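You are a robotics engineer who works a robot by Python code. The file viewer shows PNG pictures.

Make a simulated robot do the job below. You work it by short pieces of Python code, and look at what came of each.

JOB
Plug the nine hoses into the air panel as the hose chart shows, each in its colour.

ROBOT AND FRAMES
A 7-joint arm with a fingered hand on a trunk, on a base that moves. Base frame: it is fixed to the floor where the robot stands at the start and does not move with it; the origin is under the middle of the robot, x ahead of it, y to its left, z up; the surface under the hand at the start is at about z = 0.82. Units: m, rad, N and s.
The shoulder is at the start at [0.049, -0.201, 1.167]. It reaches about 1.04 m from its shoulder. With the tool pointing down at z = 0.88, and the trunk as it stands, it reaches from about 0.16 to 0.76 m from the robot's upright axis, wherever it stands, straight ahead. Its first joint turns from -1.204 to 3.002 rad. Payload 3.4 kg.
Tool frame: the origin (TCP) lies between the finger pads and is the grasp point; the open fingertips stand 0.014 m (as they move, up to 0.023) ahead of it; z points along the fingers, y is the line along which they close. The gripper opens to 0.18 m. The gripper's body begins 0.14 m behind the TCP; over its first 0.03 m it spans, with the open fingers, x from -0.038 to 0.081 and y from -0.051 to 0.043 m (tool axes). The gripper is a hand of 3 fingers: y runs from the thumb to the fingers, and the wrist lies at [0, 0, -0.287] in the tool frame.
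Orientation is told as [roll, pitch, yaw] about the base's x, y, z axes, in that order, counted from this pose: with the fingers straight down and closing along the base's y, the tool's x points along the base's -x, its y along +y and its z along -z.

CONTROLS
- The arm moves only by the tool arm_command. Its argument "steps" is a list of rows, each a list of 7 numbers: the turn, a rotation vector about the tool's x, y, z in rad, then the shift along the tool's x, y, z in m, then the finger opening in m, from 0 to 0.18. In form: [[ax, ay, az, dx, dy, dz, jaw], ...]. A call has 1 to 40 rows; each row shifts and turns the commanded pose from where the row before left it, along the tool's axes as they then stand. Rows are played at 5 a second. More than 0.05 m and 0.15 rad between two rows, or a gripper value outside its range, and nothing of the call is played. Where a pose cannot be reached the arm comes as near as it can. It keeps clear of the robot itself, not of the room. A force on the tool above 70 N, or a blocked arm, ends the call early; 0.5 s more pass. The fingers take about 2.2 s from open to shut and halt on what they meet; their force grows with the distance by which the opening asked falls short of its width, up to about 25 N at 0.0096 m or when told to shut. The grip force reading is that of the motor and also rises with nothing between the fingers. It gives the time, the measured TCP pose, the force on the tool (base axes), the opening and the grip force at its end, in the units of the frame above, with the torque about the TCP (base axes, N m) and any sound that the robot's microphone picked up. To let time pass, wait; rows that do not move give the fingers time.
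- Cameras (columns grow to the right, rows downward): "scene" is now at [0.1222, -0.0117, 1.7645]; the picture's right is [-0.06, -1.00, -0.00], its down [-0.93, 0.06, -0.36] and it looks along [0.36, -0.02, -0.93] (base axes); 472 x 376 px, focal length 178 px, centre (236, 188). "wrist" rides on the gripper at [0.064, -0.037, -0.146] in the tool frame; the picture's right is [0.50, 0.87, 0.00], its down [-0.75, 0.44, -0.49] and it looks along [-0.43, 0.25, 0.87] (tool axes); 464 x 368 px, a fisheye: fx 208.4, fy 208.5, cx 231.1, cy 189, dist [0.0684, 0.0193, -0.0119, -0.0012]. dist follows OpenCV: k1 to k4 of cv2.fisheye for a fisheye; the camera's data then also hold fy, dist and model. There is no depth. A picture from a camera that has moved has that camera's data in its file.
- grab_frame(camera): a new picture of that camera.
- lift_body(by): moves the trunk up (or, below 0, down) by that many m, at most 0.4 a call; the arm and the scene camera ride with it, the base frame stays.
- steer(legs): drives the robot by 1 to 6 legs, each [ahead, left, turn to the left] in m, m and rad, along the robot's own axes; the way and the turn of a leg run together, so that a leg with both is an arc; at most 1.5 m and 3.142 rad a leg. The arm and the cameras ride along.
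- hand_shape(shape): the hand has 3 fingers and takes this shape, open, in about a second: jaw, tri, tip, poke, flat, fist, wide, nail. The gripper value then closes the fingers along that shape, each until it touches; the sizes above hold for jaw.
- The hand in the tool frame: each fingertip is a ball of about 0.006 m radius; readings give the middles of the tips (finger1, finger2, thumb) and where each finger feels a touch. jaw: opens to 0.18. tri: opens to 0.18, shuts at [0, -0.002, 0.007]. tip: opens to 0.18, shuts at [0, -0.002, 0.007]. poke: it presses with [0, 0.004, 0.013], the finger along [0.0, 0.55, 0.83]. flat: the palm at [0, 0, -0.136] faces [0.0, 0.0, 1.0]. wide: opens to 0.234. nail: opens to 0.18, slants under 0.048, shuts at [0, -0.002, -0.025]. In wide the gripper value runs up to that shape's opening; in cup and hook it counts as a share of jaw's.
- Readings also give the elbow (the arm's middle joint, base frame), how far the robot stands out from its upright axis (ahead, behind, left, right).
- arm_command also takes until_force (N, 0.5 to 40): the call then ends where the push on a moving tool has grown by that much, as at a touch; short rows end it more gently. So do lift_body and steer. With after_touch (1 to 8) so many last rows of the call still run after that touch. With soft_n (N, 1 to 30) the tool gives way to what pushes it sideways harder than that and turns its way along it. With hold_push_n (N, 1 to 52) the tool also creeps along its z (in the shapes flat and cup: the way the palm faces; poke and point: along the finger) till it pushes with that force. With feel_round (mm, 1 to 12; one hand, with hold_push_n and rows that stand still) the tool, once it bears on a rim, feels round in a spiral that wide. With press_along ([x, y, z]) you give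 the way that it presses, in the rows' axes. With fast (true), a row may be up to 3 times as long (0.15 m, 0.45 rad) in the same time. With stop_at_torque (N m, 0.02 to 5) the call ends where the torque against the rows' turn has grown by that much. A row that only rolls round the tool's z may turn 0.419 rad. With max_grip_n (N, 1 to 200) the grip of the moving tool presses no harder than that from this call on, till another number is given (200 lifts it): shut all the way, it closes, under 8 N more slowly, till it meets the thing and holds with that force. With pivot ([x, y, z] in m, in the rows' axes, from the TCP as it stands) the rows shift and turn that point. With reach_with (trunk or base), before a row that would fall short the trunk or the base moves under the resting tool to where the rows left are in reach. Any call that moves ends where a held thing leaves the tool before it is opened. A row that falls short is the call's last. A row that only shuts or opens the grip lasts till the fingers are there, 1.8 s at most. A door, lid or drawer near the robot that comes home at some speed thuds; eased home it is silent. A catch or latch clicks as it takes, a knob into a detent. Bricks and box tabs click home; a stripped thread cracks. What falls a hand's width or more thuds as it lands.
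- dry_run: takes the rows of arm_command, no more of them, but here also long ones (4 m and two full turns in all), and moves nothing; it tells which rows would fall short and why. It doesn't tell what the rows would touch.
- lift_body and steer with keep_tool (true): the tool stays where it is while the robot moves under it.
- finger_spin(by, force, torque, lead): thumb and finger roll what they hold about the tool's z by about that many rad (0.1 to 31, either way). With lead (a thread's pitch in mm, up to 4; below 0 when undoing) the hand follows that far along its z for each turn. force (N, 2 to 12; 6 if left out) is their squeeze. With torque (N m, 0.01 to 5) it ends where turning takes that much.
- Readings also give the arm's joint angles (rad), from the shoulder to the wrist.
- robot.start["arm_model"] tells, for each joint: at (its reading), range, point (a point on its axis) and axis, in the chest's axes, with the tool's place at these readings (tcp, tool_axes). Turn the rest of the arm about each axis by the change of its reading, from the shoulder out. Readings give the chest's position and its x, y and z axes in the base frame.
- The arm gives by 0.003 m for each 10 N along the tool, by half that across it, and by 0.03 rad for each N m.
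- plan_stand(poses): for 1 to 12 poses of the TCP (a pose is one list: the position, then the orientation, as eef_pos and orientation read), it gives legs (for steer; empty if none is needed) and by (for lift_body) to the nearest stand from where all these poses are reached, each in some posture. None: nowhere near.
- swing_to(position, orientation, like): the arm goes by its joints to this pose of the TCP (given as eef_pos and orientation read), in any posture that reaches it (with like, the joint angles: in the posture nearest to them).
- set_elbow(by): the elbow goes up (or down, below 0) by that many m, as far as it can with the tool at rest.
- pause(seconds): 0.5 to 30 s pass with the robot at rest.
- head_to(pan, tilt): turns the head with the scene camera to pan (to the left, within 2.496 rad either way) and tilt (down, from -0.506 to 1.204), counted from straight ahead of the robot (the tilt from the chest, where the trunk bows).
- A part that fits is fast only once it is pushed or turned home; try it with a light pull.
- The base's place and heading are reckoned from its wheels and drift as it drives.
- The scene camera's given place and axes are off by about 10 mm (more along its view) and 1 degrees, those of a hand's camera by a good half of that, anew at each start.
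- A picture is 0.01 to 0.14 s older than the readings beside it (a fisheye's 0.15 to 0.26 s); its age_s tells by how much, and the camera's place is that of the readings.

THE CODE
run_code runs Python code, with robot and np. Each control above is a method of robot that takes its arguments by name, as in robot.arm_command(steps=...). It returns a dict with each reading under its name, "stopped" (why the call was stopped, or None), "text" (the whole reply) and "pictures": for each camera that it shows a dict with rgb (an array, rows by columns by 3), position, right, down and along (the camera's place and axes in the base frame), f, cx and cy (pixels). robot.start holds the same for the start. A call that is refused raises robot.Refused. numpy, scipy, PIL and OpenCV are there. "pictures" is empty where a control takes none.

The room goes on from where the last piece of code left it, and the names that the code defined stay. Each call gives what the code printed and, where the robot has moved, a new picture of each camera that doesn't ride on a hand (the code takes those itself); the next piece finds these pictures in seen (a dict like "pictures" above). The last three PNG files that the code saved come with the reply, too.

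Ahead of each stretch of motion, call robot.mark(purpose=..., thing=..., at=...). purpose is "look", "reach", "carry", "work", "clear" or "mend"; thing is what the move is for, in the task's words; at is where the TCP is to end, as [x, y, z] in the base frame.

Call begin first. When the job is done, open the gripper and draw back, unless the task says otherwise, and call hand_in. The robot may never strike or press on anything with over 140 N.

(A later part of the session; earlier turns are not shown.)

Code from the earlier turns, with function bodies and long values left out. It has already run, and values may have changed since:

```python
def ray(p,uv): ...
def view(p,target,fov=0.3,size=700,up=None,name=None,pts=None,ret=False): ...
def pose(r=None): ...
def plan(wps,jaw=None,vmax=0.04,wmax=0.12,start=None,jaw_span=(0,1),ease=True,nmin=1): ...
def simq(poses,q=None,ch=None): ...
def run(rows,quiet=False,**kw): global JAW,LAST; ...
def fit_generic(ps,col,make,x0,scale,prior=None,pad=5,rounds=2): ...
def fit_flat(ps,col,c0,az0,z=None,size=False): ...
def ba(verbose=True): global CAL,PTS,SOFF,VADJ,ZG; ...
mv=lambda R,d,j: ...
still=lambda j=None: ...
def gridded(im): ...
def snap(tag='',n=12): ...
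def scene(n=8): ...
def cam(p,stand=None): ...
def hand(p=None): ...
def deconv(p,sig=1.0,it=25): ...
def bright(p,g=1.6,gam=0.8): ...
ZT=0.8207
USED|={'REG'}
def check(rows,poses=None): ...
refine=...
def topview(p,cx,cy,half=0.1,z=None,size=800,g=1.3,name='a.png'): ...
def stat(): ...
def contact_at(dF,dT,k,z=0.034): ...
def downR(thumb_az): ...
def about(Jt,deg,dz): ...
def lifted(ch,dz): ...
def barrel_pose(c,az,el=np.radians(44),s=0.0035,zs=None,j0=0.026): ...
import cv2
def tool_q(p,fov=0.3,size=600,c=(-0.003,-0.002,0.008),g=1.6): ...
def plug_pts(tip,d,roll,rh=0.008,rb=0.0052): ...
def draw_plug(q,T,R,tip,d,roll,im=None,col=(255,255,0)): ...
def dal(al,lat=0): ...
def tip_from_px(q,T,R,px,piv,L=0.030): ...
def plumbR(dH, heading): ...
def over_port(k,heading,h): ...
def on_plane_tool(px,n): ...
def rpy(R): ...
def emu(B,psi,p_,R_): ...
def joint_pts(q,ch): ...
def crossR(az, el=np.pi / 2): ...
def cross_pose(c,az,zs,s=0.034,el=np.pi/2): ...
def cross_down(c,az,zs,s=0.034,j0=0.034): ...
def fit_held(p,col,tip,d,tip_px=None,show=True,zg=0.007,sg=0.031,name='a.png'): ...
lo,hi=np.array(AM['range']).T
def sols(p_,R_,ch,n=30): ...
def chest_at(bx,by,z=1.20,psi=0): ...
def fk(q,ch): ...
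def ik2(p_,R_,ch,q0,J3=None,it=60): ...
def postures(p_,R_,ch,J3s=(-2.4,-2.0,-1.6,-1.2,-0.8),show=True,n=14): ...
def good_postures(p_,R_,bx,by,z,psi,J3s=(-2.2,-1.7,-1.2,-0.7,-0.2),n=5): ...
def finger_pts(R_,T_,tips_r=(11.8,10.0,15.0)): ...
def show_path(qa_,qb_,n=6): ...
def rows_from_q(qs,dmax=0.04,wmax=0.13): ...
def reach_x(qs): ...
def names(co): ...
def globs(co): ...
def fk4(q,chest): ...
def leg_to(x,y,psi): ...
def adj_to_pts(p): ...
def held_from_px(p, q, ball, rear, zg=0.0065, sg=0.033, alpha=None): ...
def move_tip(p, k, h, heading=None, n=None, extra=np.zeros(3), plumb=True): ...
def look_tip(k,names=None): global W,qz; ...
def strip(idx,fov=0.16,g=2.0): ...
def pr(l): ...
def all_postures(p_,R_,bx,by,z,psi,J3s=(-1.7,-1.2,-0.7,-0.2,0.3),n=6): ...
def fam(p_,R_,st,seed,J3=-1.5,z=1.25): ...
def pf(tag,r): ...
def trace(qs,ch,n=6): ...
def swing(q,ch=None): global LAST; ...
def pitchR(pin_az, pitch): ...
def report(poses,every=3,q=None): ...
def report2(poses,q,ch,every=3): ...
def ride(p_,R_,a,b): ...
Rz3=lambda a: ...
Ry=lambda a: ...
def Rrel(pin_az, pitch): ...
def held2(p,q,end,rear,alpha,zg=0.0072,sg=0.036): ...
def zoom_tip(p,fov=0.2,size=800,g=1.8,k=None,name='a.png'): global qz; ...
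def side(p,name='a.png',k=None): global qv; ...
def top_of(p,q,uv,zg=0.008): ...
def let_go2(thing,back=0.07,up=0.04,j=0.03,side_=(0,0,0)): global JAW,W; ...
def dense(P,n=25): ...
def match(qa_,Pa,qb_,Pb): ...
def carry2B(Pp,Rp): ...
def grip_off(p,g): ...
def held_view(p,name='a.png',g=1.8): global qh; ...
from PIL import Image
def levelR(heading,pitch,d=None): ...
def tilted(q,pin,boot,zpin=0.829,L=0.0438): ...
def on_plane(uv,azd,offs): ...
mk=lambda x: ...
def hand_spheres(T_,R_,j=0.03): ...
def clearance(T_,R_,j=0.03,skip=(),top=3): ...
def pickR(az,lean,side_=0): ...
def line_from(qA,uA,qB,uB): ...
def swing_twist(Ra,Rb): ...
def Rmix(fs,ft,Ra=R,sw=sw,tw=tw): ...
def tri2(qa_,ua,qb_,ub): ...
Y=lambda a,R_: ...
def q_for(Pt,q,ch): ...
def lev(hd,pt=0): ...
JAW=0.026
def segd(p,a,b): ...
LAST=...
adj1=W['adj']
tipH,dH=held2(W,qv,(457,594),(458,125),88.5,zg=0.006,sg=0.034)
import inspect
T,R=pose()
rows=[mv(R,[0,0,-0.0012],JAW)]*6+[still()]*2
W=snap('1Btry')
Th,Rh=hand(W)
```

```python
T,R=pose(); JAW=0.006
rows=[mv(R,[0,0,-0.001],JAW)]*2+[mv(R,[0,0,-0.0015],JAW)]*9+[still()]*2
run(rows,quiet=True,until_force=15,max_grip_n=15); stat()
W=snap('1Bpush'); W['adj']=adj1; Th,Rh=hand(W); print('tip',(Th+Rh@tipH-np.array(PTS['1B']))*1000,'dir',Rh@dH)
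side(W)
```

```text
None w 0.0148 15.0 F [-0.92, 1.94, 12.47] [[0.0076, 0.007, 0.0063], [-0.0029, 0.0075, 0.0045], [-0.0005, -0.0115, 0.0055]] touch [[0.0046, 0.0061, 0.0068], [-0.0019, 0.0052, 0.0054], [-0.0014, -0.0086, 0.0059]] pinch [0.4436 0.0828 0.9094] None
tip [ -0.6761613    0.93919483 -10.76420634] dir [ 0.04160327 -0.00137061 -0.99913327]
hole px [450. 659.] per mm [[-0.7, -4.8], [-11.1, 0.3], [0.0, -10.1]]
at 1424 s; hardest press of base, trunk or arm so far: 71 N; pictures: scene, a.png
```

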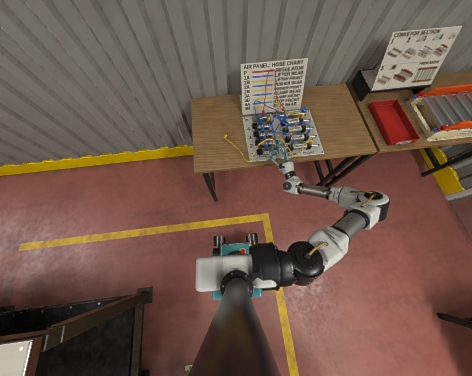

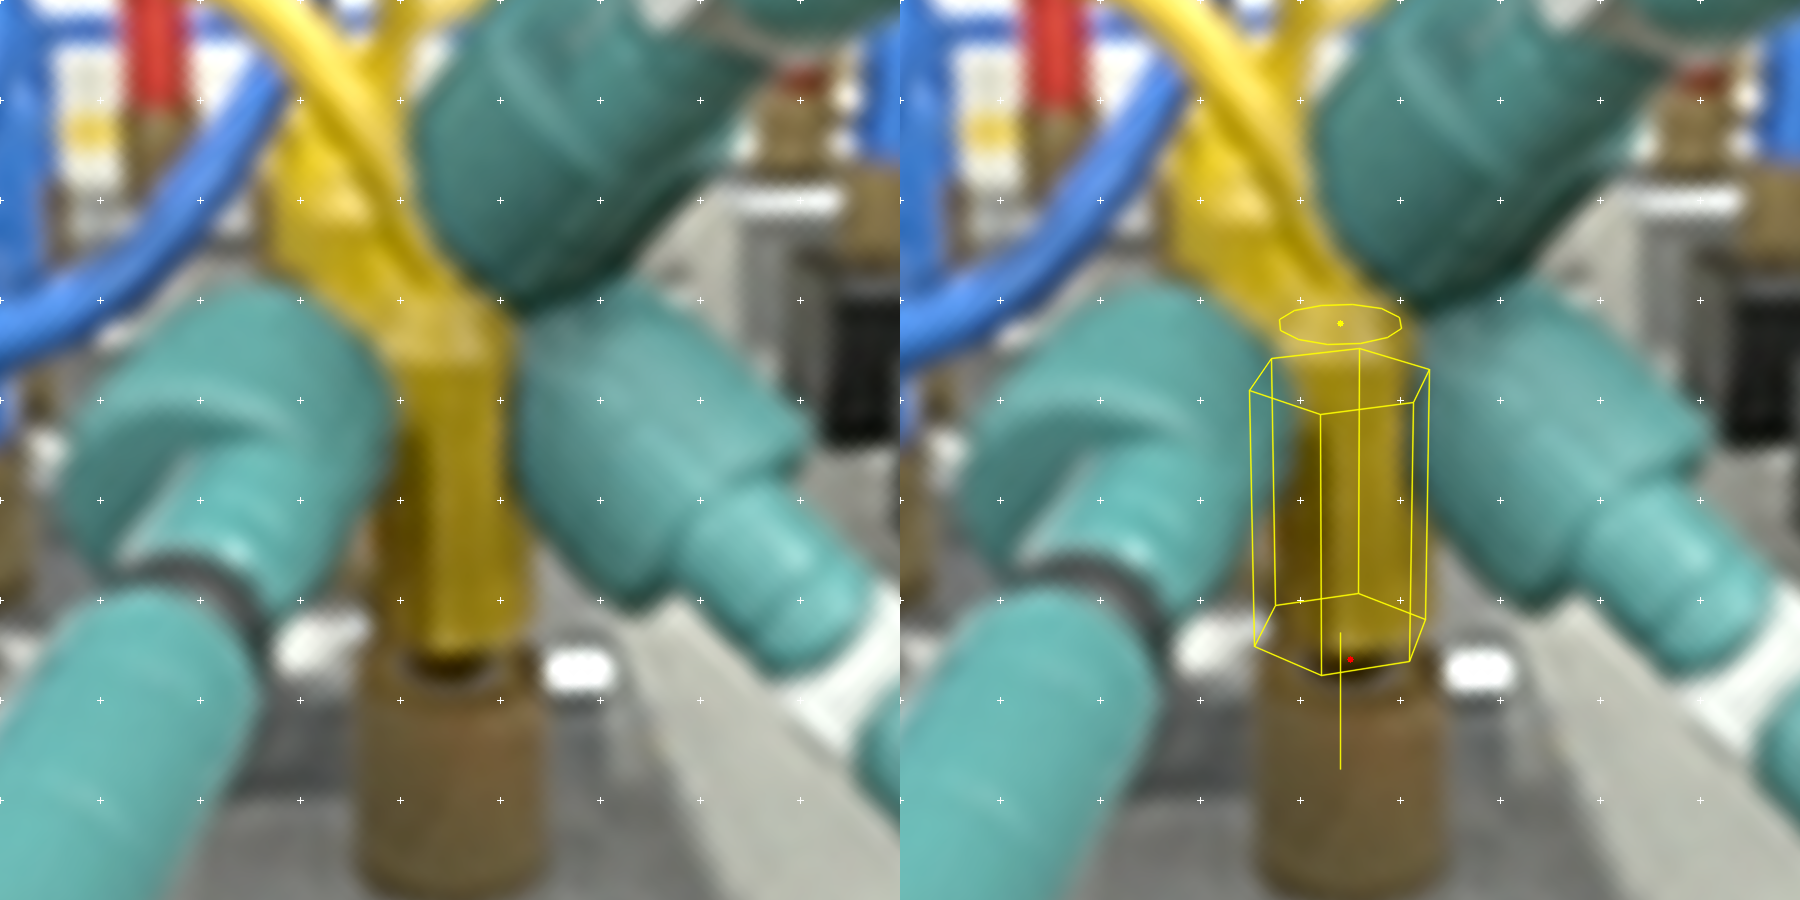

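```python
T,R=pose()
rows=[mv(R,[0,0,-0.001],JAW)]*6+[still()]*2
run(rows,quiet=True,until_force=9,max_grip_n=19); stat()
W=snap('1Bpush2'); W['adj']=adj1; Th,Rh=hand(W); print('tip',(Th+Rh@tipH-np.array(PTS['1B']))*1000,'dir',Rh@dH)
side(W)
```

```text
None w 0.0149 18.9 F [-1.43, 2.68, 15.55] [[0.0076, 0.007, 0.0063], [-0.0017, 0.0071, 0.0035], [-0.0005, -0.0115, 0.0055]] touch [[0.0051, 0.0053, 0.0051], [-0.0009, 0.005, 0.0062], [-0.0014, -0.0086, 0.0055]] pinch [0.4438 0.0845 0.9048] snap
tip [ -0.02616846   1.58998883 -15.52856793] dir [ 4.51146382e-02 -4.20210233e-04 -9.98981728e-01]
hole px [450. 664.] per mm [[-0.8, -4.6], [-11.2, 0.3], [0.0, -10.3]]
at 1426 s; hardest press of base, trunk or arm so far: 71 N; pictures: scene, a.png
```

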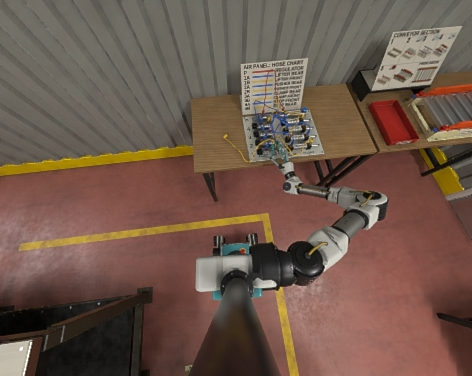

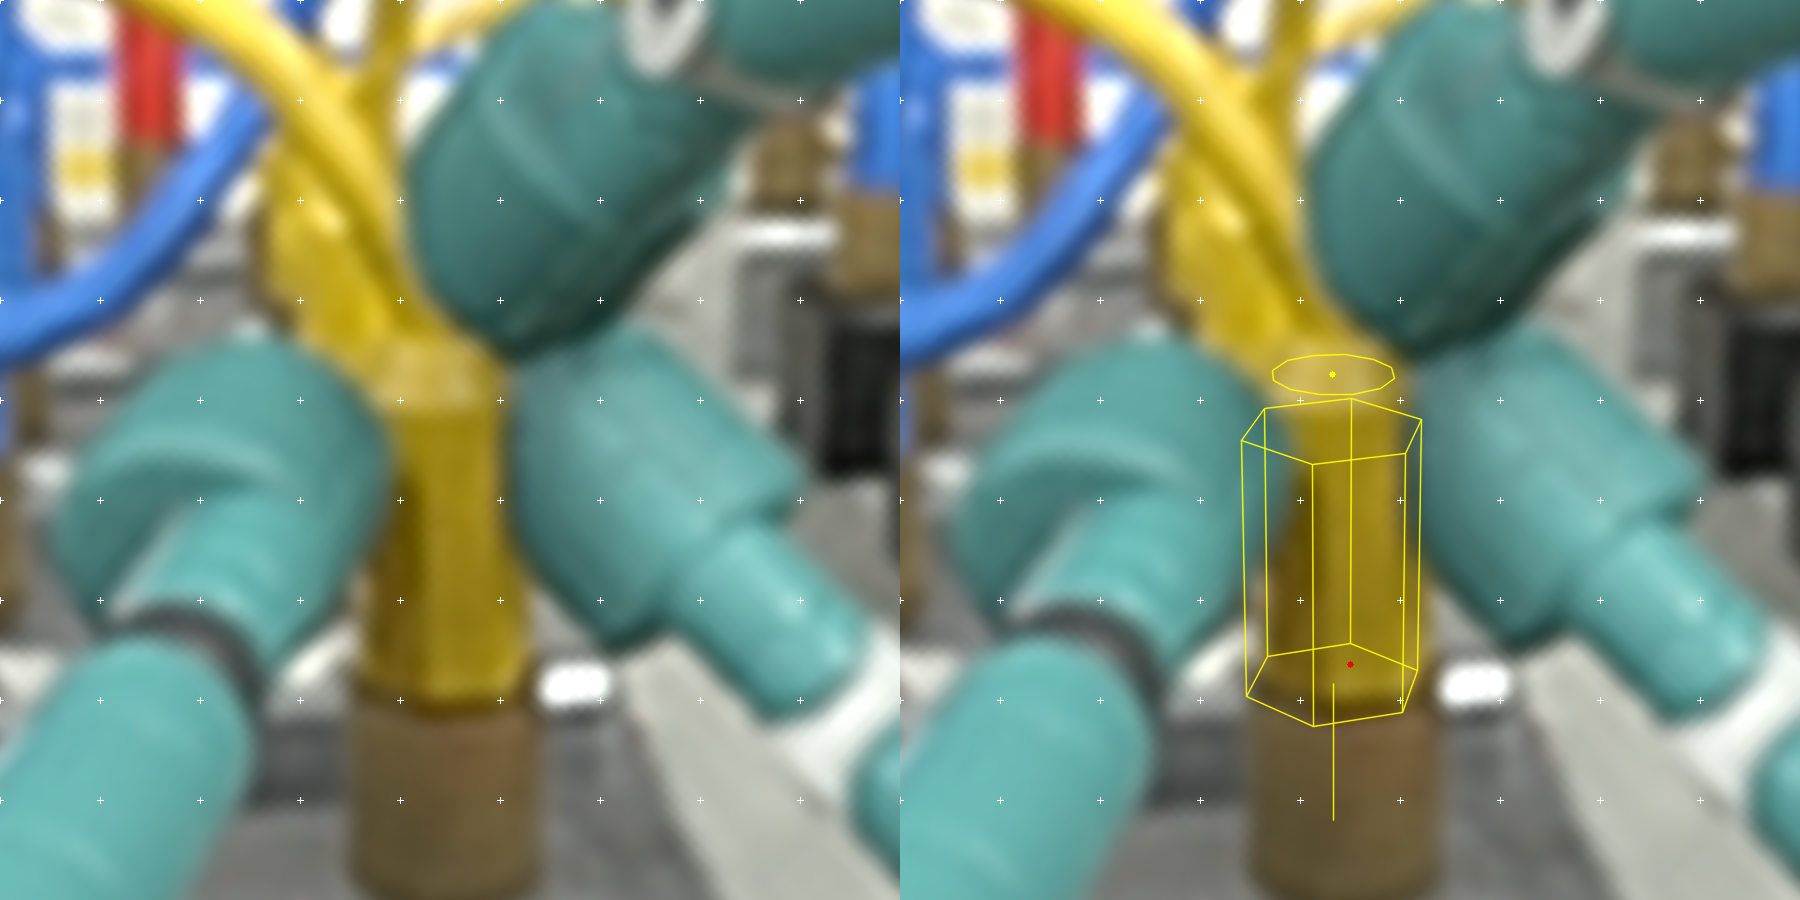

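```python
USED.add('1B') if isinstance(USED,set) else USED.append('1B')
print(USED)
Image.fromarray(cv2.resize(np.asarray(bright(cam(W),1.4)['rgb']).astype(np.uint8),None,fx=3,fy=3,interpolation=cv2.INTER_CUBIC)).save('a.png')
print(LAST['text'])
```

```text
{'LR', '2A', '3A', 'REG', '4A', '1A', '2B', '1B', 'SR', 'CR', 'P', 'PR', 'PF', '3B', 'CF', '4B', 'SF'}
clock: 1426.2
eef_pos: [0.4378, 0.0823, 0.9066]
orientation: [1.645, 1.346, -1.241]
contact_force: [-1.3, 2.2, 14.8]
mean force: [-1.43, 2.68, 15.55]
wrist_torque: [0.13, -0.04, 0.01]
gripper_width: 0.0149
grasp_force: 18.9
shape: jaw
fingertips: [[0.0076, 0.007, 0.0063], [-0.0017, 0.0071, 0.0035], [-0.0005, -0.0115, 0.0055]]
touch: [[0.0051, 0.0053, 0.0051], [-0.0009, 0.005, 0.0062], [-0.0014, -0.0086, 0.0055]]
joint angles: [1.243, 1.1, -1.981, 1.92, 2.101, 0.934, 0.572]
elbow: [-0.0293, -0.1691, 1.1617]
joints allow a turn about the tool's z of: [2.443, -3.665]
trunk travel left (down, up): [-0.353, 0.189]
robot x, y, heading: [-0.2387, 0.3619, 0.002]
stands out: [0.697, 0.288, 0.269, 0.615]
chest position: [-0.2335, 0.3583, 1.246]
chest axes: [[0.9994, -0.0002, -0.0344], [0.0003, 1.0, 0.0035], [0.0344, -0.0035, 0.9994]]
head pan, tilt: [-0.065, 1.201]
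heard: snap
hardest press of base, trunk or arm so far: 71 N
stops so far: 1
at 1426 s; hardest press of base, trunk or arm so far: 71 N; pictures: a.png
```

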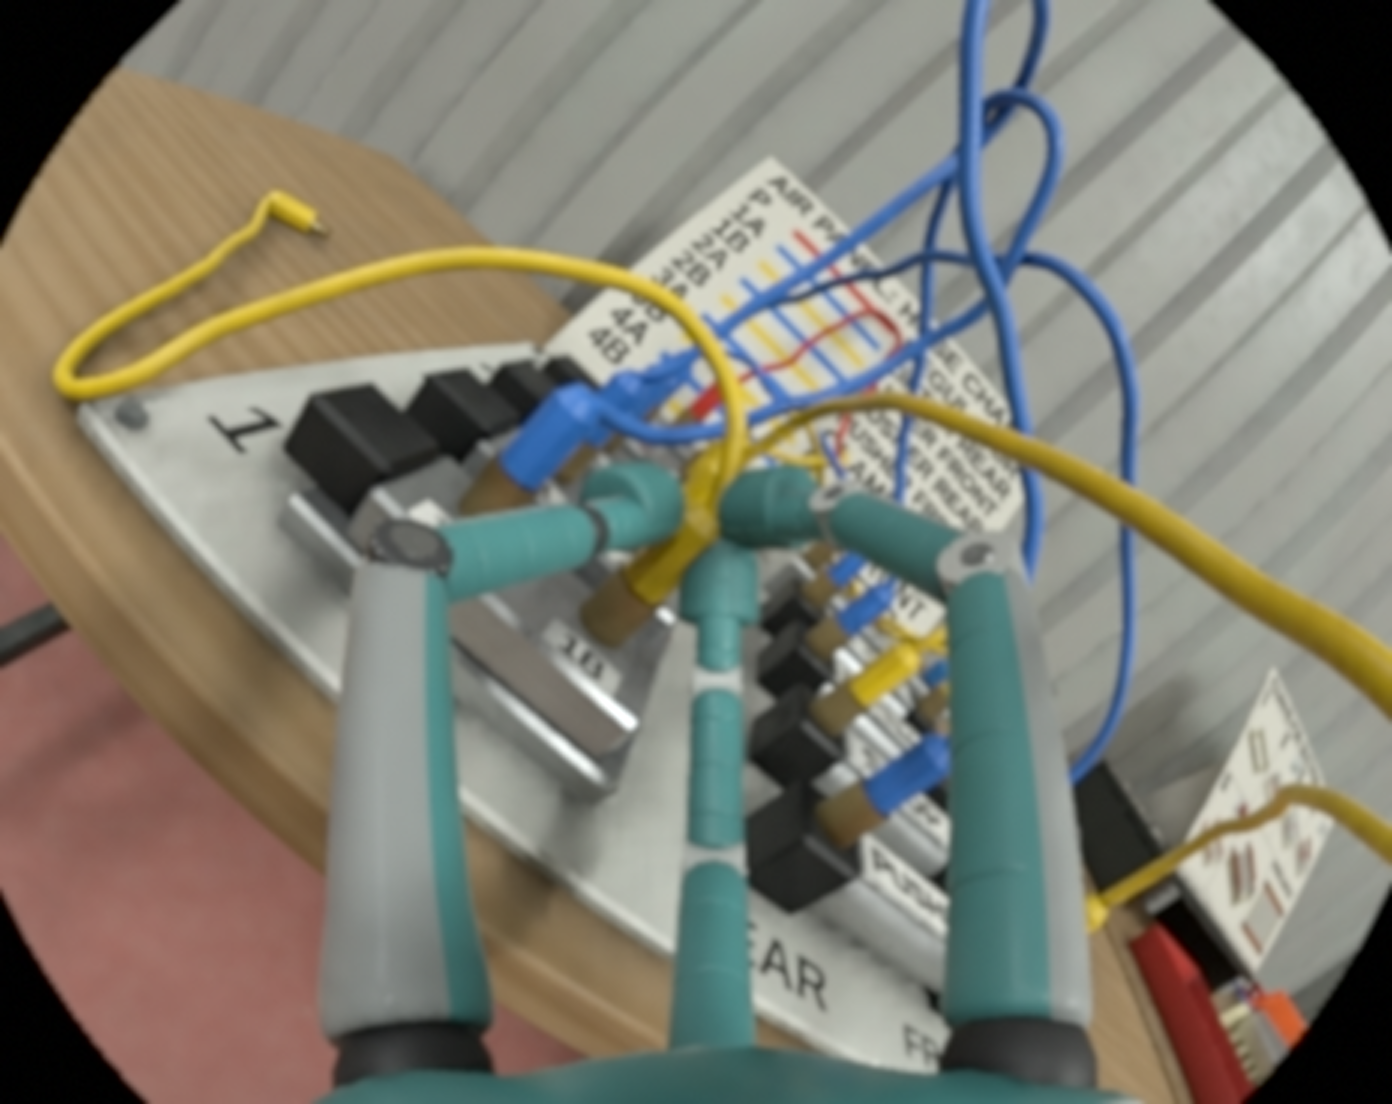

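```python
T,R=pose(); b=-R[:,2]*[1,1,0]; b/=np.linalg.norm(b)
r1=[mv(R,[0,0,0.007],0.016),mv(R,[0,0,0.005],0.021),mv(R,[0,0,0.005]+b*0.003,0.026)]
JAW=0.026; T1=T+[0,0,0.017]+b*0.003
a=T1+b*0.10+[0,0,0.02]
rows,poses=plan([(T1+b*0.05+[0,0,0.004],R),(a,R)],start=(T1,R),vmax=0.022)
if check(r1+rows):
    robot.mark(purpose='clear',thing='yellow plug in port 1B',at=[float(v) for v in a])
    run(r1+rows+[still()]*2,quiet=True,max_grip_n=10); stat()
W=snap('rel1B'); 
Image.fromarray(cv2.resize(np.asarray(bright(cam(W),1.4)['rgb']).astype(np.uint8),None,fx=3,fy=3,interpolation=cv2.INTER_CUBIC)).save('a.png')
S=scene(12); topview(S,0.55,0.15,half=0.4,size=1000,name='b.png')
```

```text
10 every row is in reach
None w 0.0246 0.1 F [-0.21, 0.26, 0.05] [[0.0165, 0.0083, 0.0078], [-0.0167, 0.0102, 0.0081], [0.0, -0.0187, 0.0067]] touch None pinch [0.3429 0.0557 0.9321] None
at 1429 s; hardest press of base, trunk or arm so far: 71 N; pictures: scene, a.png, b.png
```

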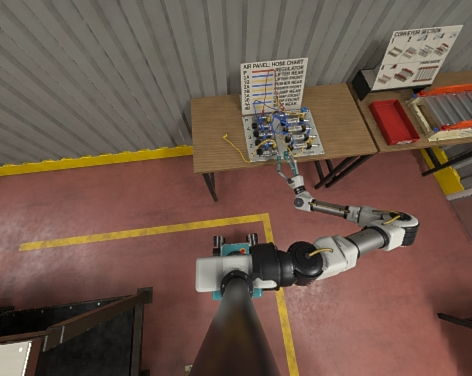

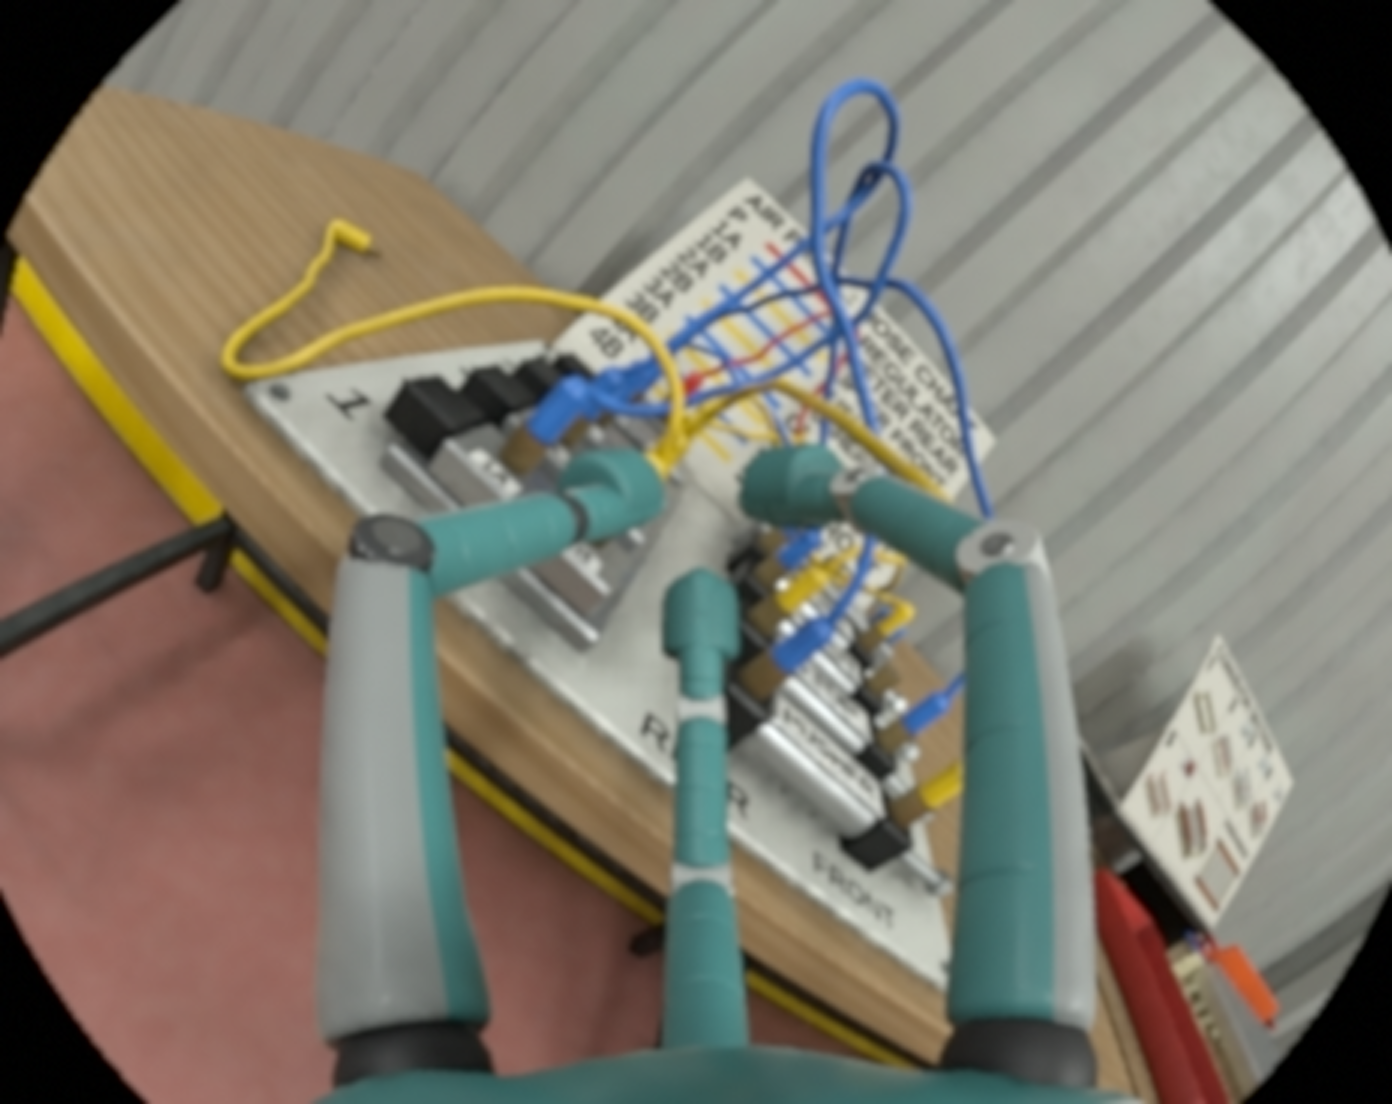

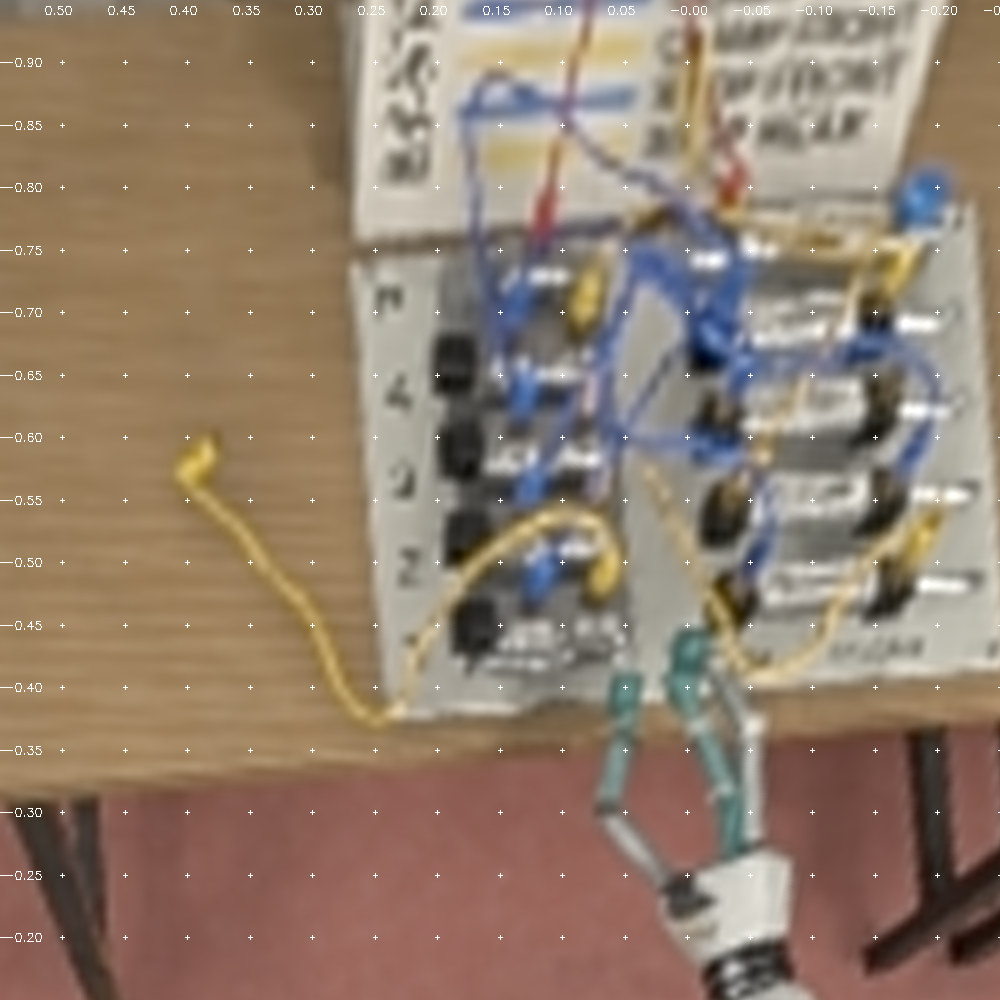

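```python
c0=np.array([0.587,0.393]); 
qq=view(bright(deconv(cam(W),1.0,10),1.4),[c0[0],c0[1],0.83],fov=0.25,size=700,up=[0,0,1],ret=True)
Image.fromarray(gridded(np.ascontiguousarray(qq['rgb']))).save('a.png')
r=fit_flat([cam(W)],'y',c0,np.radians(-45)); print(r)
r=fit_flat([cam(S)],'y',c0,np.radians(-45)); print(r)
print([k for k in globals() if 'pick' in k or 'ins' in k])
print(lo,hi)
print(LAST['joint angles'], LAST['robot x, y, heading'])
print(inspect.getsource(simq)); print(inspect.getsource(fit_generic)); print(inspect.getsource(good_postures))
```

```text
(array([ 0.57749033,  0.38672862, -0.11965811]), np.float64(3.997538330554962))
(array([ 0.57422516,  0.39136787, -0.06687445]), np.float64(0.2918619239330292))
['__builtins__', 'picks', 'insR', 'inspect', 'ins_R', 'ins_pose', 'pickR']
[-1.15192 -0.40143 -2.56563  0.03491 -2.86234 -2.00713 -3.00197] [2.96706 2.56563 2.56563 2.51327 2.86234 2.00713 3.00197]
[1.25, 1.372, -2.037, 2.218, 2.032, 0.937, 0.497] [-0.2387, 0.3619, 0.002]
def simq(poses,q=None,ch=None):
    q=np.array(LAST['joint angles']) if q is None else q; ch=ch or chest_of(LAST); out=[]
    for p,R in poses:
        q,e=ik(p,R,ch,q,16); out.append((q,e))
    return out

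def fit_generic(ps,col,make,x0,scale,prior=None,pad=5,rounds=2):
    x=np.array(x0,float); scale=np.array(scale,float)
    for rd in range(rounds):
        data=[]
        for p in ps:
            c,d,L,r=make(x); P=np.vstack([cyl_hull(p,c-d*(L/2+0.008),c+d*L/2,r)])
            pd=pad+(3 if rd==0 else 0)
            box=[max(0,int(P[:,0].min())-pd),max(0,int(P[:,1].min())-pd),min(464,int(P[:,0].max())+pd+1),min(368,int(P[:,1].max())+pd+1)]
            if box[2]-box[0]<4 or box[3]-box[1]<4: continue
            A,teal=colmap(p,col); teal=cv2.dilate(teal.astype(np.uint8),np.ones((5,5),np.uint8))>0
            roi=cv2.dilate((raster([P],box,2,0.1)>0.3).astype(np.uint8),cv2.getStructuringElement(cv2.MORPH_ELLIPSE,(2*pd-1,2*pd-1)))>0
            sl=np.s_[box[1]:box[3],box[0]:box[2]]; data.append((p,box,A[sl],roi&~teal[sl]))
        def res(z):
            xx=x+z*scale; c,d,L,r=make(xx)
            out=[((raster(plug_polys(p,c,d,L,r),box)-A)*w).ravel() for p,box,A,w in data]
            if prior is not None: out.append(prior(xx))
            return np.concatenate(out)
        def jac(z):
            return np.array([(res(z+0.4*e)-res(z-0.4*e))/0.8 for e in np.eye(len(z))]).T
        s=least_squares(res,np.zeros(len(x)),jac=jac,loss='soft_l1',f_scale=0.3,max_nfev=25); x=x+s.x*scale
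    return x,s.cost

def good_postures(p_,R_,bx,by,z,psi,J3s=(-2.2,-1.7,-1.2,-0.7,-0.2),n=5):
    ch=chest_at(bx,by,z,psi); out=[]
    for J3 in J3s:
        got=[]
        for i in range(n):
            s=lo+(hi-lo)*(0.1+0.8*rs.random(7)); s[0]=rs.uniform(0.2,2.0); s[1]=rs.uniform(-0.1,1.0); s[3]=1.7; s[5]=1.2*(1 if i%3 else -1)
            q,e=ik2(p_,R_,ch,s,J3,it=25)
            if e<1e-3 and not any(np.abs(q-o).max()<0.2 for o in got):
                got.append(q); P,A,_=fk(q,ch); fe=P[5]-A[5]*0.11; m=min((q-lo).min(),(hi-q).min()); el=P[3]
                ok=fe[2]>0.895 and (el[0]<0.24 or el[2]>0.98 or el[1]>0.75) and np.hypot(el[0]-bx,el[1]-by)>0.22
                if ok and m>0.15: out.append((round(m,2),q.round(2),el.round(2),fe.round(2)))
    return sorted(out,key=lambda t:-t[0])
at 1429 s; hardest press of base, trunk or arm so far: 71 N; pictures: a.png
```

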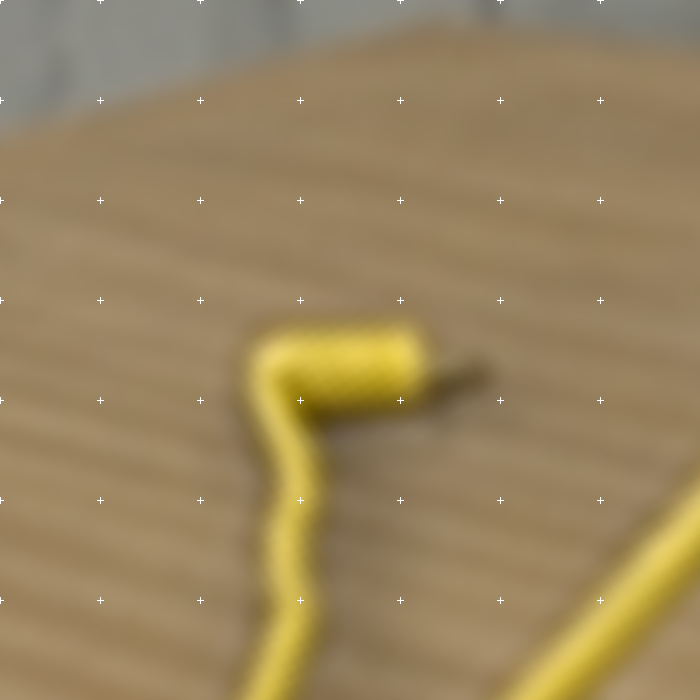

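```python
c0=np.array([0.578,0.388]); az0=np.radians(-20)
Pp,Rp=cross_pose(c0,az0,ZT,s=0.033)
seedLR=np.array([1.18,0.72,-1.27,1.63,2.45,-0.83,-0.11])
Ti,Ri=over_port('LF',np.radians(90),0.0)
print('ins',Ti, clearance(Ti-[0,0,0.014],Ri,0.015,skip=('LF',)))
for hd in (60,70,80,100):
    T_,R_=over_port('LF',np.radians(hd),-0.014); print(hd,clearance(T_,R_,0.015,skip=('LF',)))
for st in [(0.02,-0.1,0),(0.02,0.0,0),(0.05,0.0,0),(0.05,0.1,0),(0.02,-0.2,0)]:
  for hd in (70,80,90):
    T_,R_=over_port('LF',np.radians(hd),0.0)
    for J3 in (-1.3,):
        q,e,el,fe,w=fam(T_,R_,st,seedLR,J3); print(st,hd,J3,q.round(2),'%.3f'%e,'el',el.round(2),'fe',fe.round(2))
print('pick')
for st in [(-0.239,0.362,0),(-0.1,0.45,0),(0.0,0.45,0),(0.0,0.35,0),(0.03,0.25,0),(0.05,0.2,0)]:
    for J3 in (-1.8,-1.3):
        q,e,el,fe,w=fam(Pp,Rp,st,seedLR+[0.3,0,0,0,-0.8,-0.5,0],J3); print(st,J3,q.round(2),'%.3f'%e,'el',el.round(2),'fe',fe.round(2))
```

```text
ins [ 0.59785048 -0.14117928  0.92214018] [(14.9, 'cylL', 'f2d'), (28.8, 'SF', 'thd'), (29.5, 'cylC', 'f2d')]
60 [(3.0, 'SF', 'thd'), (17.3, 'cylL', 'f2d'), (25.0, 'cylS', 'thd')]
70 [(12.9, 'SF', 'thd'), (16.9, 'cylL', 'f2d'), (26.9, 'cylS', 'thd')]
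80 [(15.8, 'cylL', 'f2d'), (21.6, 'SF', 'thd'), (30.0, 'cylS', 'thd')]
100 [(14.7, 'cylL', 'f2d'), (23.3, 'cylC', 'f2d'), (32.0, 'CF', 'f2d')]
(0.02, -0.1, 0) 70 -1.3 [ 0.91  0.98 -1.3   1.6   2.86 -0.64 -0.68] 0.093 el [ 0.24 -0.6   1.11] fe [ 0.54 -0.42  1.03]
(0.02, -0.1, 0) 80 -1.3 [ 0.97  0.9  -1.3   1.45  2.86 -0.87 -0.56] 0.049 el [ 0.27 -0.58  1.1 ] fe [ 0.58 -0.42  1.03]
(0.02, -0.1, 0) 90 -1.3 [ 1.02  0.79 -1.3   1.26  2.86 -1.13 -0.5 ] 0.019 el [ 0.3  -0.55  1.1 ] fe [ 0.63 -0.42  1.04]
(0.02, 0.0, 0) 70 -1.3 [ 0.92  1.09 -1.3   1.46  2.86 -0.89 -0.68] 0.110 el [ 0.21 -0.52  1.13] fe [ 0.54 -0.42  1.03]
(0.02, 0.0, 0) 80 -1.3 [ 0.97  0.99 -1.3   1.3   2.86 -1.11 -0.58] 0.068 el [ 0.25 -0.5   1.12] fe [ 0.59 -0.42  1.03]
(0.02, 0.0, 0) 90 -1.3 [ 1.03  0.86 -1.3   1.09  2.86 -1.36 -0.53] 0.033 el [ 0.28 -0.47  1.11] fe [ 0.63 -0.42  1.03]
(0.05, 0.0, 0) 70 -1.3 [ 0.88  1.15 -1.3   1.55  2.86 -0.86 -0.72] 0.121 el [ 0.23 -0.53  1.14] fe [ 0.55 -0.42  1.03]
(0.05, 0.0, 0) 80 -1.3 [ 0.94  1.06 -1.3   1.41  2.86 -1.07 -0.61] 0.075 el [ 0.25 -0.52  1.13] fe [ 0.59 -0.43  1.03]
(0.05, 0.0, 0) 90 -1.3 [ 1.    0.94 -1.3   1.23  2.86 -1.3  -0.55] 0.039 el [ 0.29 -0.49  1.12] fe [ 0.63 -0.42  1.03]
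(0.05, 0.1, 0) 70 -1.3 [ 0.89  1.21 -1.3   1.34  2.86 -1.13 -0.7 ] 0.131 el [ 0.21 -0.44  1.15] fe [ 0.55 -0.43  1.03]
(0.05, 0.1, 0) 80 -1.3 [ 0.95  1.09 -1.3   1.18  2.86 -1.34 -0.62] 0.085 el [ 0.25 -0.42  1.14] fe [ 0.59 -0.43  1.03]
(0.05, 0.1, 0) 90 -1.3 [ 1.02  0.95 -1.3   0.96  2.86 -1.57 -0.58] 0.043 el [ 0.29 -0.39  1.12] fe [ 0.64 -0.42  1.03]
(0.02, -0.2, 0) 70 -1.3 [ 0.91  0.82 -1.3   1.67  2.86 -0.42 -0.66] 0.066 el [ 0.27 -0.66  1.08] fe [ 0.54 -0.42  1.03]
(0.02, -0.2, 0) 80 -1.3 [ 0.96  0.76 -1.3   1.53  2.86 -0.67 -0.52] 0.021 el [ 0.29 -0.64  1.08] fe [ 0.58 -0.43  1.04]
(0.02, -0.2, 0) 90 -1.3 [ 1.02  0.67 -1.3   1.34  2.85 -0.93 -0.46] 0.000 el [ 0.32 -0.61  1.08] fe [ 0.62 -0.43  1.04]
pick
(-0.239, 0.362, 0) -1.8 [ 1.51 -0.06 -1.8   0.64  1.73 -1.32 -0.53] 0.073 el [0.17 0.22 1.21] fe [0.43 0.46 1.14]
(-0.239, 0.362, 0) -1.3 [ 1.34 -0.07 -1.3   0.64  1.12 -1.5  -0.53] 0.069 el [0.16 0.22 1.16] fe [0.43 0.46 1.13]
(-0.1, 0.45, 0) -1.8 [ 1.53  0.32 -1.8   1.3   1.57 -1.31 -0.24] 0.000 el [0.3  0.16 1.22] fe [0.48 0.45 1.12]
(-0.1, 0.45, 0) -1.3 [ 1.23  0.3  -1.3   1.28  1.19 -1.61 -0.3 ] 0.000 el [0.28 0.17 1.12] fe [0.49 0.46 1.12]
(0.0, 0.45, 0) -1.8 [ 1.52  0.5  -1.8   1.75  1.45 -1.32  0.05] 0.000 el [0.38 0.1  1.22] fe [0.47 0.43 1.12]
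(0.0, 0.45, 0) -1.3 [ 1.14  0.48 -1.3   1.74  1.17 -1.67 -0.04] 0.000 el [0.35 0.1  1.1 ] fe [0.47 0.44 1.12]
(0.0, 0.35, 0) -1.8 [ 1.52  0.28 -1.8   1.62  1.48 -1.32  0.14] 0.000 el [0.41 0.08 1.21] fe [0.47 0.42 1.12]
(0.0, 0.35, 0) -1.3 [ 1.14  0.25 -1.3   1.6   1.12 -1.71  0.03] 0.000 el [0.37 0.09 1.09] fe [0.47 0.43 1.12]
(0.03, 0.25, 0) -1.8 [ 1.52  0.06 -1.8   1.52  1.5  -1.33  0.25] 0.000 el [0.44 0.06 1.21] fe [0.47 0.4  1.12]
(0.03, 0.25, 0) -1.3 [ 1.11  0.03 -1.3   1.49  1.05 -1.75  0.12] 0.000 el [0.4  0.07 1.07] fe [0.47 0.42 1.12]
(0.05, 0.2, 0) -1.8 [ 1.51 -0.05 -1.8   1.45  1.5  -1.33  0.3 ] 0.000 el [0.46 0.05 1.21] fe [0.47 0.4  1.12]
(0.05, 0.2, 0) -1.3 [ 1.09 -0.08 -1.3   1.42  1.01 -1.77  0.16] 0.000 el [0.42 0.07 1.07] fe [0.47 0.41 1.12]
at 1429 s; hardest press of base, trunk or arm so far: 71 N; pictures: none, as the robot has not moved
```

```python
for st in [(0.02,-0.3,0),(0.02,-0.2,0),(0.02,-0.1,0),(-0.05,-0.2,0),(-0.05,-0.3,0),(0.0,-0.35,0.0)]:
  for hd in (80,95):
    T_,R_=over_port('LF',np.radians(hd),0.0)
    for J3 in (-1.3,-1.0,-0.7):
        q,e,el,fe,w=fam(T_,R_,st,seedLR,J3)
        if e<0.002: print(st,hd,J3,q.round(2),'%.3f'%e,'el',el.round(2),'fe',fe.round(2))
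```

```text
(0.02, -0.3, 0) 80 -1.3 [ 0.96  0.59 -1.3   1.54  2.8  -0.5  -0.43] 0.000 el [ 0.32 -0.68  1.06] fe [ 0.57 -0.43  1.04]
(0.02, -0.3, 0) 80 -1.0 [ 0.73  0.54 -1.    1.62  2.3  -0.55 -0.08] 0.000 el [ 0.28 -0.67  1.  ] fe [ 0.53 -0.42  1.04]
(0.02, -0.3, 0) 80 -0.7 [ 0.52  0.41 -0.7   1.66  1.92 -0.74  0.13] 0.000 el [ 0.24 -0.63  0.94] fe [ 0.51 -0.42  1.03]
(0.02, -0.3, 0) 95 -1.3 [ 1.04  0.45 -1.3   1.22  2.76 -0.92 -0.4 ] 0.000 el [ 0.36 -0.64  1.07] fe [ 0.64 -0.42  1.04]
(0.02, -0.3, 0) 95 -1.0 [ 0.87  0.42 -1.    1.29  2.43 -0.98 -0.21] 0.000 el [ 0.33 -0.63  1.02] fe [ 0.62 -0.42  1.04]
(0.02, -0.3, 0) 95 -0.7 [ 0.7   0.32 -0.7   1.33  2.11 -1.11 -0.05] 0.000 el [ 0.3  -0.6   0.97] fe [ 0.61 -0.43  1.04]
(0.02, -0.2, 0) 80 -1.0 [ 0.75  0.73 -1.    1.6   2.57 -0.69 -0.26] 0.000 el [ 0.26 -0.63  1.03] fe [ 0.55 -0.42  1.04]
(0.02, -0.2, 0) 80 -0.7 [ 0.55  0.62 -0.7   1.65  2.23 -0.8  -0.04] 0.000 el [ 0.23 -0.6   0.98] fe [ 0.53 -0.42  1.04]
(0.02, -0.2, 0) 95 -1.3 [ 1.04  0.61 -1.3   1.23  2.83 -1.07 -0.44] 0.000 el [ 0.34 -0.59  1.08] fe [ 0.65 -0.42  1.04]
(0.02, -0.2, 0) 95 -1.0 [ 0.87  0.58 -1.    1.28  2.55 -1.11 -0.28] 0.000 el [ 0.31 -0.59  1.04] fe [ 0.63 -0.42  1.04]
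(0.02, -0.2, 0) 95 -0.7 [ 0.71  0.49 -0.7   1.32  2.28 -1.21 -0.13] 0.000 el [ 0.29 -0.56  1.  ] fe [ 0.61 -0.42  1.04]
(0.02, -0.1, 0) 80 -1.0 [ 0.76  0.87 -1.    1.51  2.74 -0.88 -0.39] 0.000 el [ 0.24 -0.57  1.06] fe [ 0.57 -0.42  1.04]
(0.02, -0.1, 0) 80 -0.7 [ 0.57  0.79 -0.7   1.56  2.47 -0.94 -0.21] 0.000 el [ 0.22 -0.56  1.02] fe [ 0.55 -0.42  1.04]
(0.02, -0.1, 0) 95 -1.0 [ 0.89  0.7  -1.    1.19  2.65 -1.29 -0.35] 0.000 el [ 0.3  -0.52  1.06] fe [ 0.64 -0.42  1.04]
(0.02, -0.1, 0) 95 -0.7 [ 0.73  0.63 -0.7   1.23  2.41 -1.36 -0.22] 0.000 el [ 0.28 -0.51  1.02] fe [ 0.62 -0.42  1.04]
(-0.05, -0.2, 0) 80 -1.0 [ 0.86  0.59 -1.    1.31  2.57 -0.84 -0.28] 0.000 el [ 0.24 -0.59  1.04] fe [ 0.55 -0.42  1.04]
(-0.05, -0.2, 0) 80 -0.7 [ 0.69  0.5  -0.7   1.36  2.24 -0.93 -0.1 ] 0.000 el [ 0.21 -0.56  0.99] fe [ 0.54 -0.42  1.04]
(-0.05, -0.2, 0) 95 -1.3 [ 1.13  0.4  -1.3   0.78  2.83 -1.29 -0.47] 0.000 el [ 0.31 -0.52  1.09] fe [ 0.65 -0.42  1.04]
(-0.05, -0.2, 0) 95 -1.0 [ 1.01  0.39 -1.    0.85  2.55 -1.31 -0.35] 0.000 el [ 0.29 -0.52  1.06] fe [ 0.64 -0.42  1.04]
(-0.05, -0.2, 0) 95 -0.7 [ 0.9   0.33 -0.7   0.9   2.26 -1.38 -0.24] 0.000 el [ 0.28 -0.5   1.03] fe [ 0.63 -0.42  1.04]
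(-0.05, -0.3, 0) 80 -1.3 [ 1.04  0.46 -1.3   1.24  2.84 -0.66 -0.45] 0.000 el [ 0.29 -0.64  1.07] fe [ 0.57 -0.43  1.04]
(-0.05, -0.3, 0) 80 -1.0 [ 0.85  0.42 -1.    1.32  2.41 -0.7  -0.19] 0.000 el [ 0.26 -0.63  1.02] fe [ 0.54 -0.42  1.04]
(-0.05, -0.3, 0) 80 -0.7 [ 0.68  0.32 -0.7   1.37  2.03 -0.84  0.  ] 0.000 el [ 0.22 -0.6   0.97] fe [ 0.52 -0.42  1.04]
(-0.05, -0.3, 0) 95 -1.3 [ 1.14  0.25 -1.3   0.76  2.8  -1.16 -0.45] 0.000 el [ 0.32 -0.56  1.09] fe [ 0.65 -0.42  1.04]
(-0.05, -0.3, 0) 95 -1.0 [ 1.02  0.24 -1.    0.84  2.48 -1.19 -0.32] 0.000 el [ 0.31 -0.56  1.05] fe [ 0.63 -0.42  1.04]
(-0.05, -0.3, 0) 95 -0.7 [ 0.9   0.18 -0.7   0.9   2.16 -1.26 -0.21] 0.000 el [ 0.29 -0.54  1.02] fe [ 0.62 -0.42  1.04]
(0.0, -0.35, 0.0) 80 -1.3 [ 0.98  0.46 -1.3   1.44  2.75 -0.47 -0.39] 0.000 el [ 0.33 -0.69  1.05] fe [ 0.57 -0.42  1.04]
(0.0, -0.35, 0.0) 80 -1.0 [ 0.76  0.41 -1.    1.52  2.2  -0.55 -0.03] 0.000 el [ 0.28 -0.67  0.99] fe [ 0.53 -0.42  1.04]
(0.0, -0.35, 0.0) 80 -0.7 [ 0.56  0.27 -0.7   1.56  1.82 -0.75  0.16] 0.000 el [ 0.24 -0.63  0.94] fe [ 0.51 -0.41  1.03]
(0.0, -0.35, 0.0) 95 -1.3 [ 1.07  0.31 -1.3   1.08  2.75 -0.93 -0.4 ] 0.000 el [ 0.36 -0.64  1.07] fe [ 0.64 -0.42  1.04]
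(0.0, -0.35, 0.0) 95 -1.0 [ 0.91  0.28 -1.    1.15  2.39 -0.99 -0.21] 0.000 el [ 0.33 -0.63  1.02] fe [ 0.62 -0.42  1.04]
(0.0, -0.35, 0.0) 95 -0.7 [ 0.76  0.19 -0.7   1.19  2.05 -1.11 -0.07] 0.000 el [ 0.3  -0.6   0.98] fe [ 0.61 -0.43  1.04]
at 1429 s; hardest press of base, trunk or arm so far: 71 N; pictures: none, as the robot has not moved
```

```python
cW=cam(W); cS=cam(S)
def tri_(c1,d1,c2,d2):
    A=np.c_[d1,-d2]; t=np.linalg.lstsq(A,c2-c1,rcond=None)[0]; a=c1+d1*t[0]; b=c2+d2*t[1]; return (a+b)/2,np.linalg.norm(a-b)
def gp(u,v,cx=0.55,cy=0.15,half=0.4,size=1000): return np.array([cx+half-v/size*2*half,cy+half-u/size*2*half,ZT+0.004])
for nm,uw,us in (('tall',(858,85),(650,255)),('tall-b',(858,85),(490,75)),('second',(885,165),(490,75)),('second-b',(885,165),(650,255)),('SFarch',(900,290),(900,350)),('SFarch2',(870,282),(860,345))):
    d2=gp(*us)-cS['position']; d2/=np.linalg.norm(d2)
    P,e=tri_(np.array(cW['position']),ray(cW,np.array(uw)/3-1/3),np.array(cS['position']),d2); print(nm,P.round(3),round(e,3))
im=view(bright(deconv(cS,0.7,10),1.3),[0.55,0.03,0.95],fov=0.62,size=1100,up=[1,0,0])
Image.fromarray(im).save('a.png')
```

```text
tall [0.485 0.136 1.105] 0.024
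tall-b [0.582 0.196 1.128] 0.049
second [0.608 0.171 1.105] 0.088
second-b [0.507 0.115 1.087] 0.003
SFarch [0.457 0.015 1.061] 0.106
SFarch2 [0.465 0.031 1.054] 0.098
at 1429 s; hardest press of base, trunk or arm so far: 71 N; pictures: a.png
```

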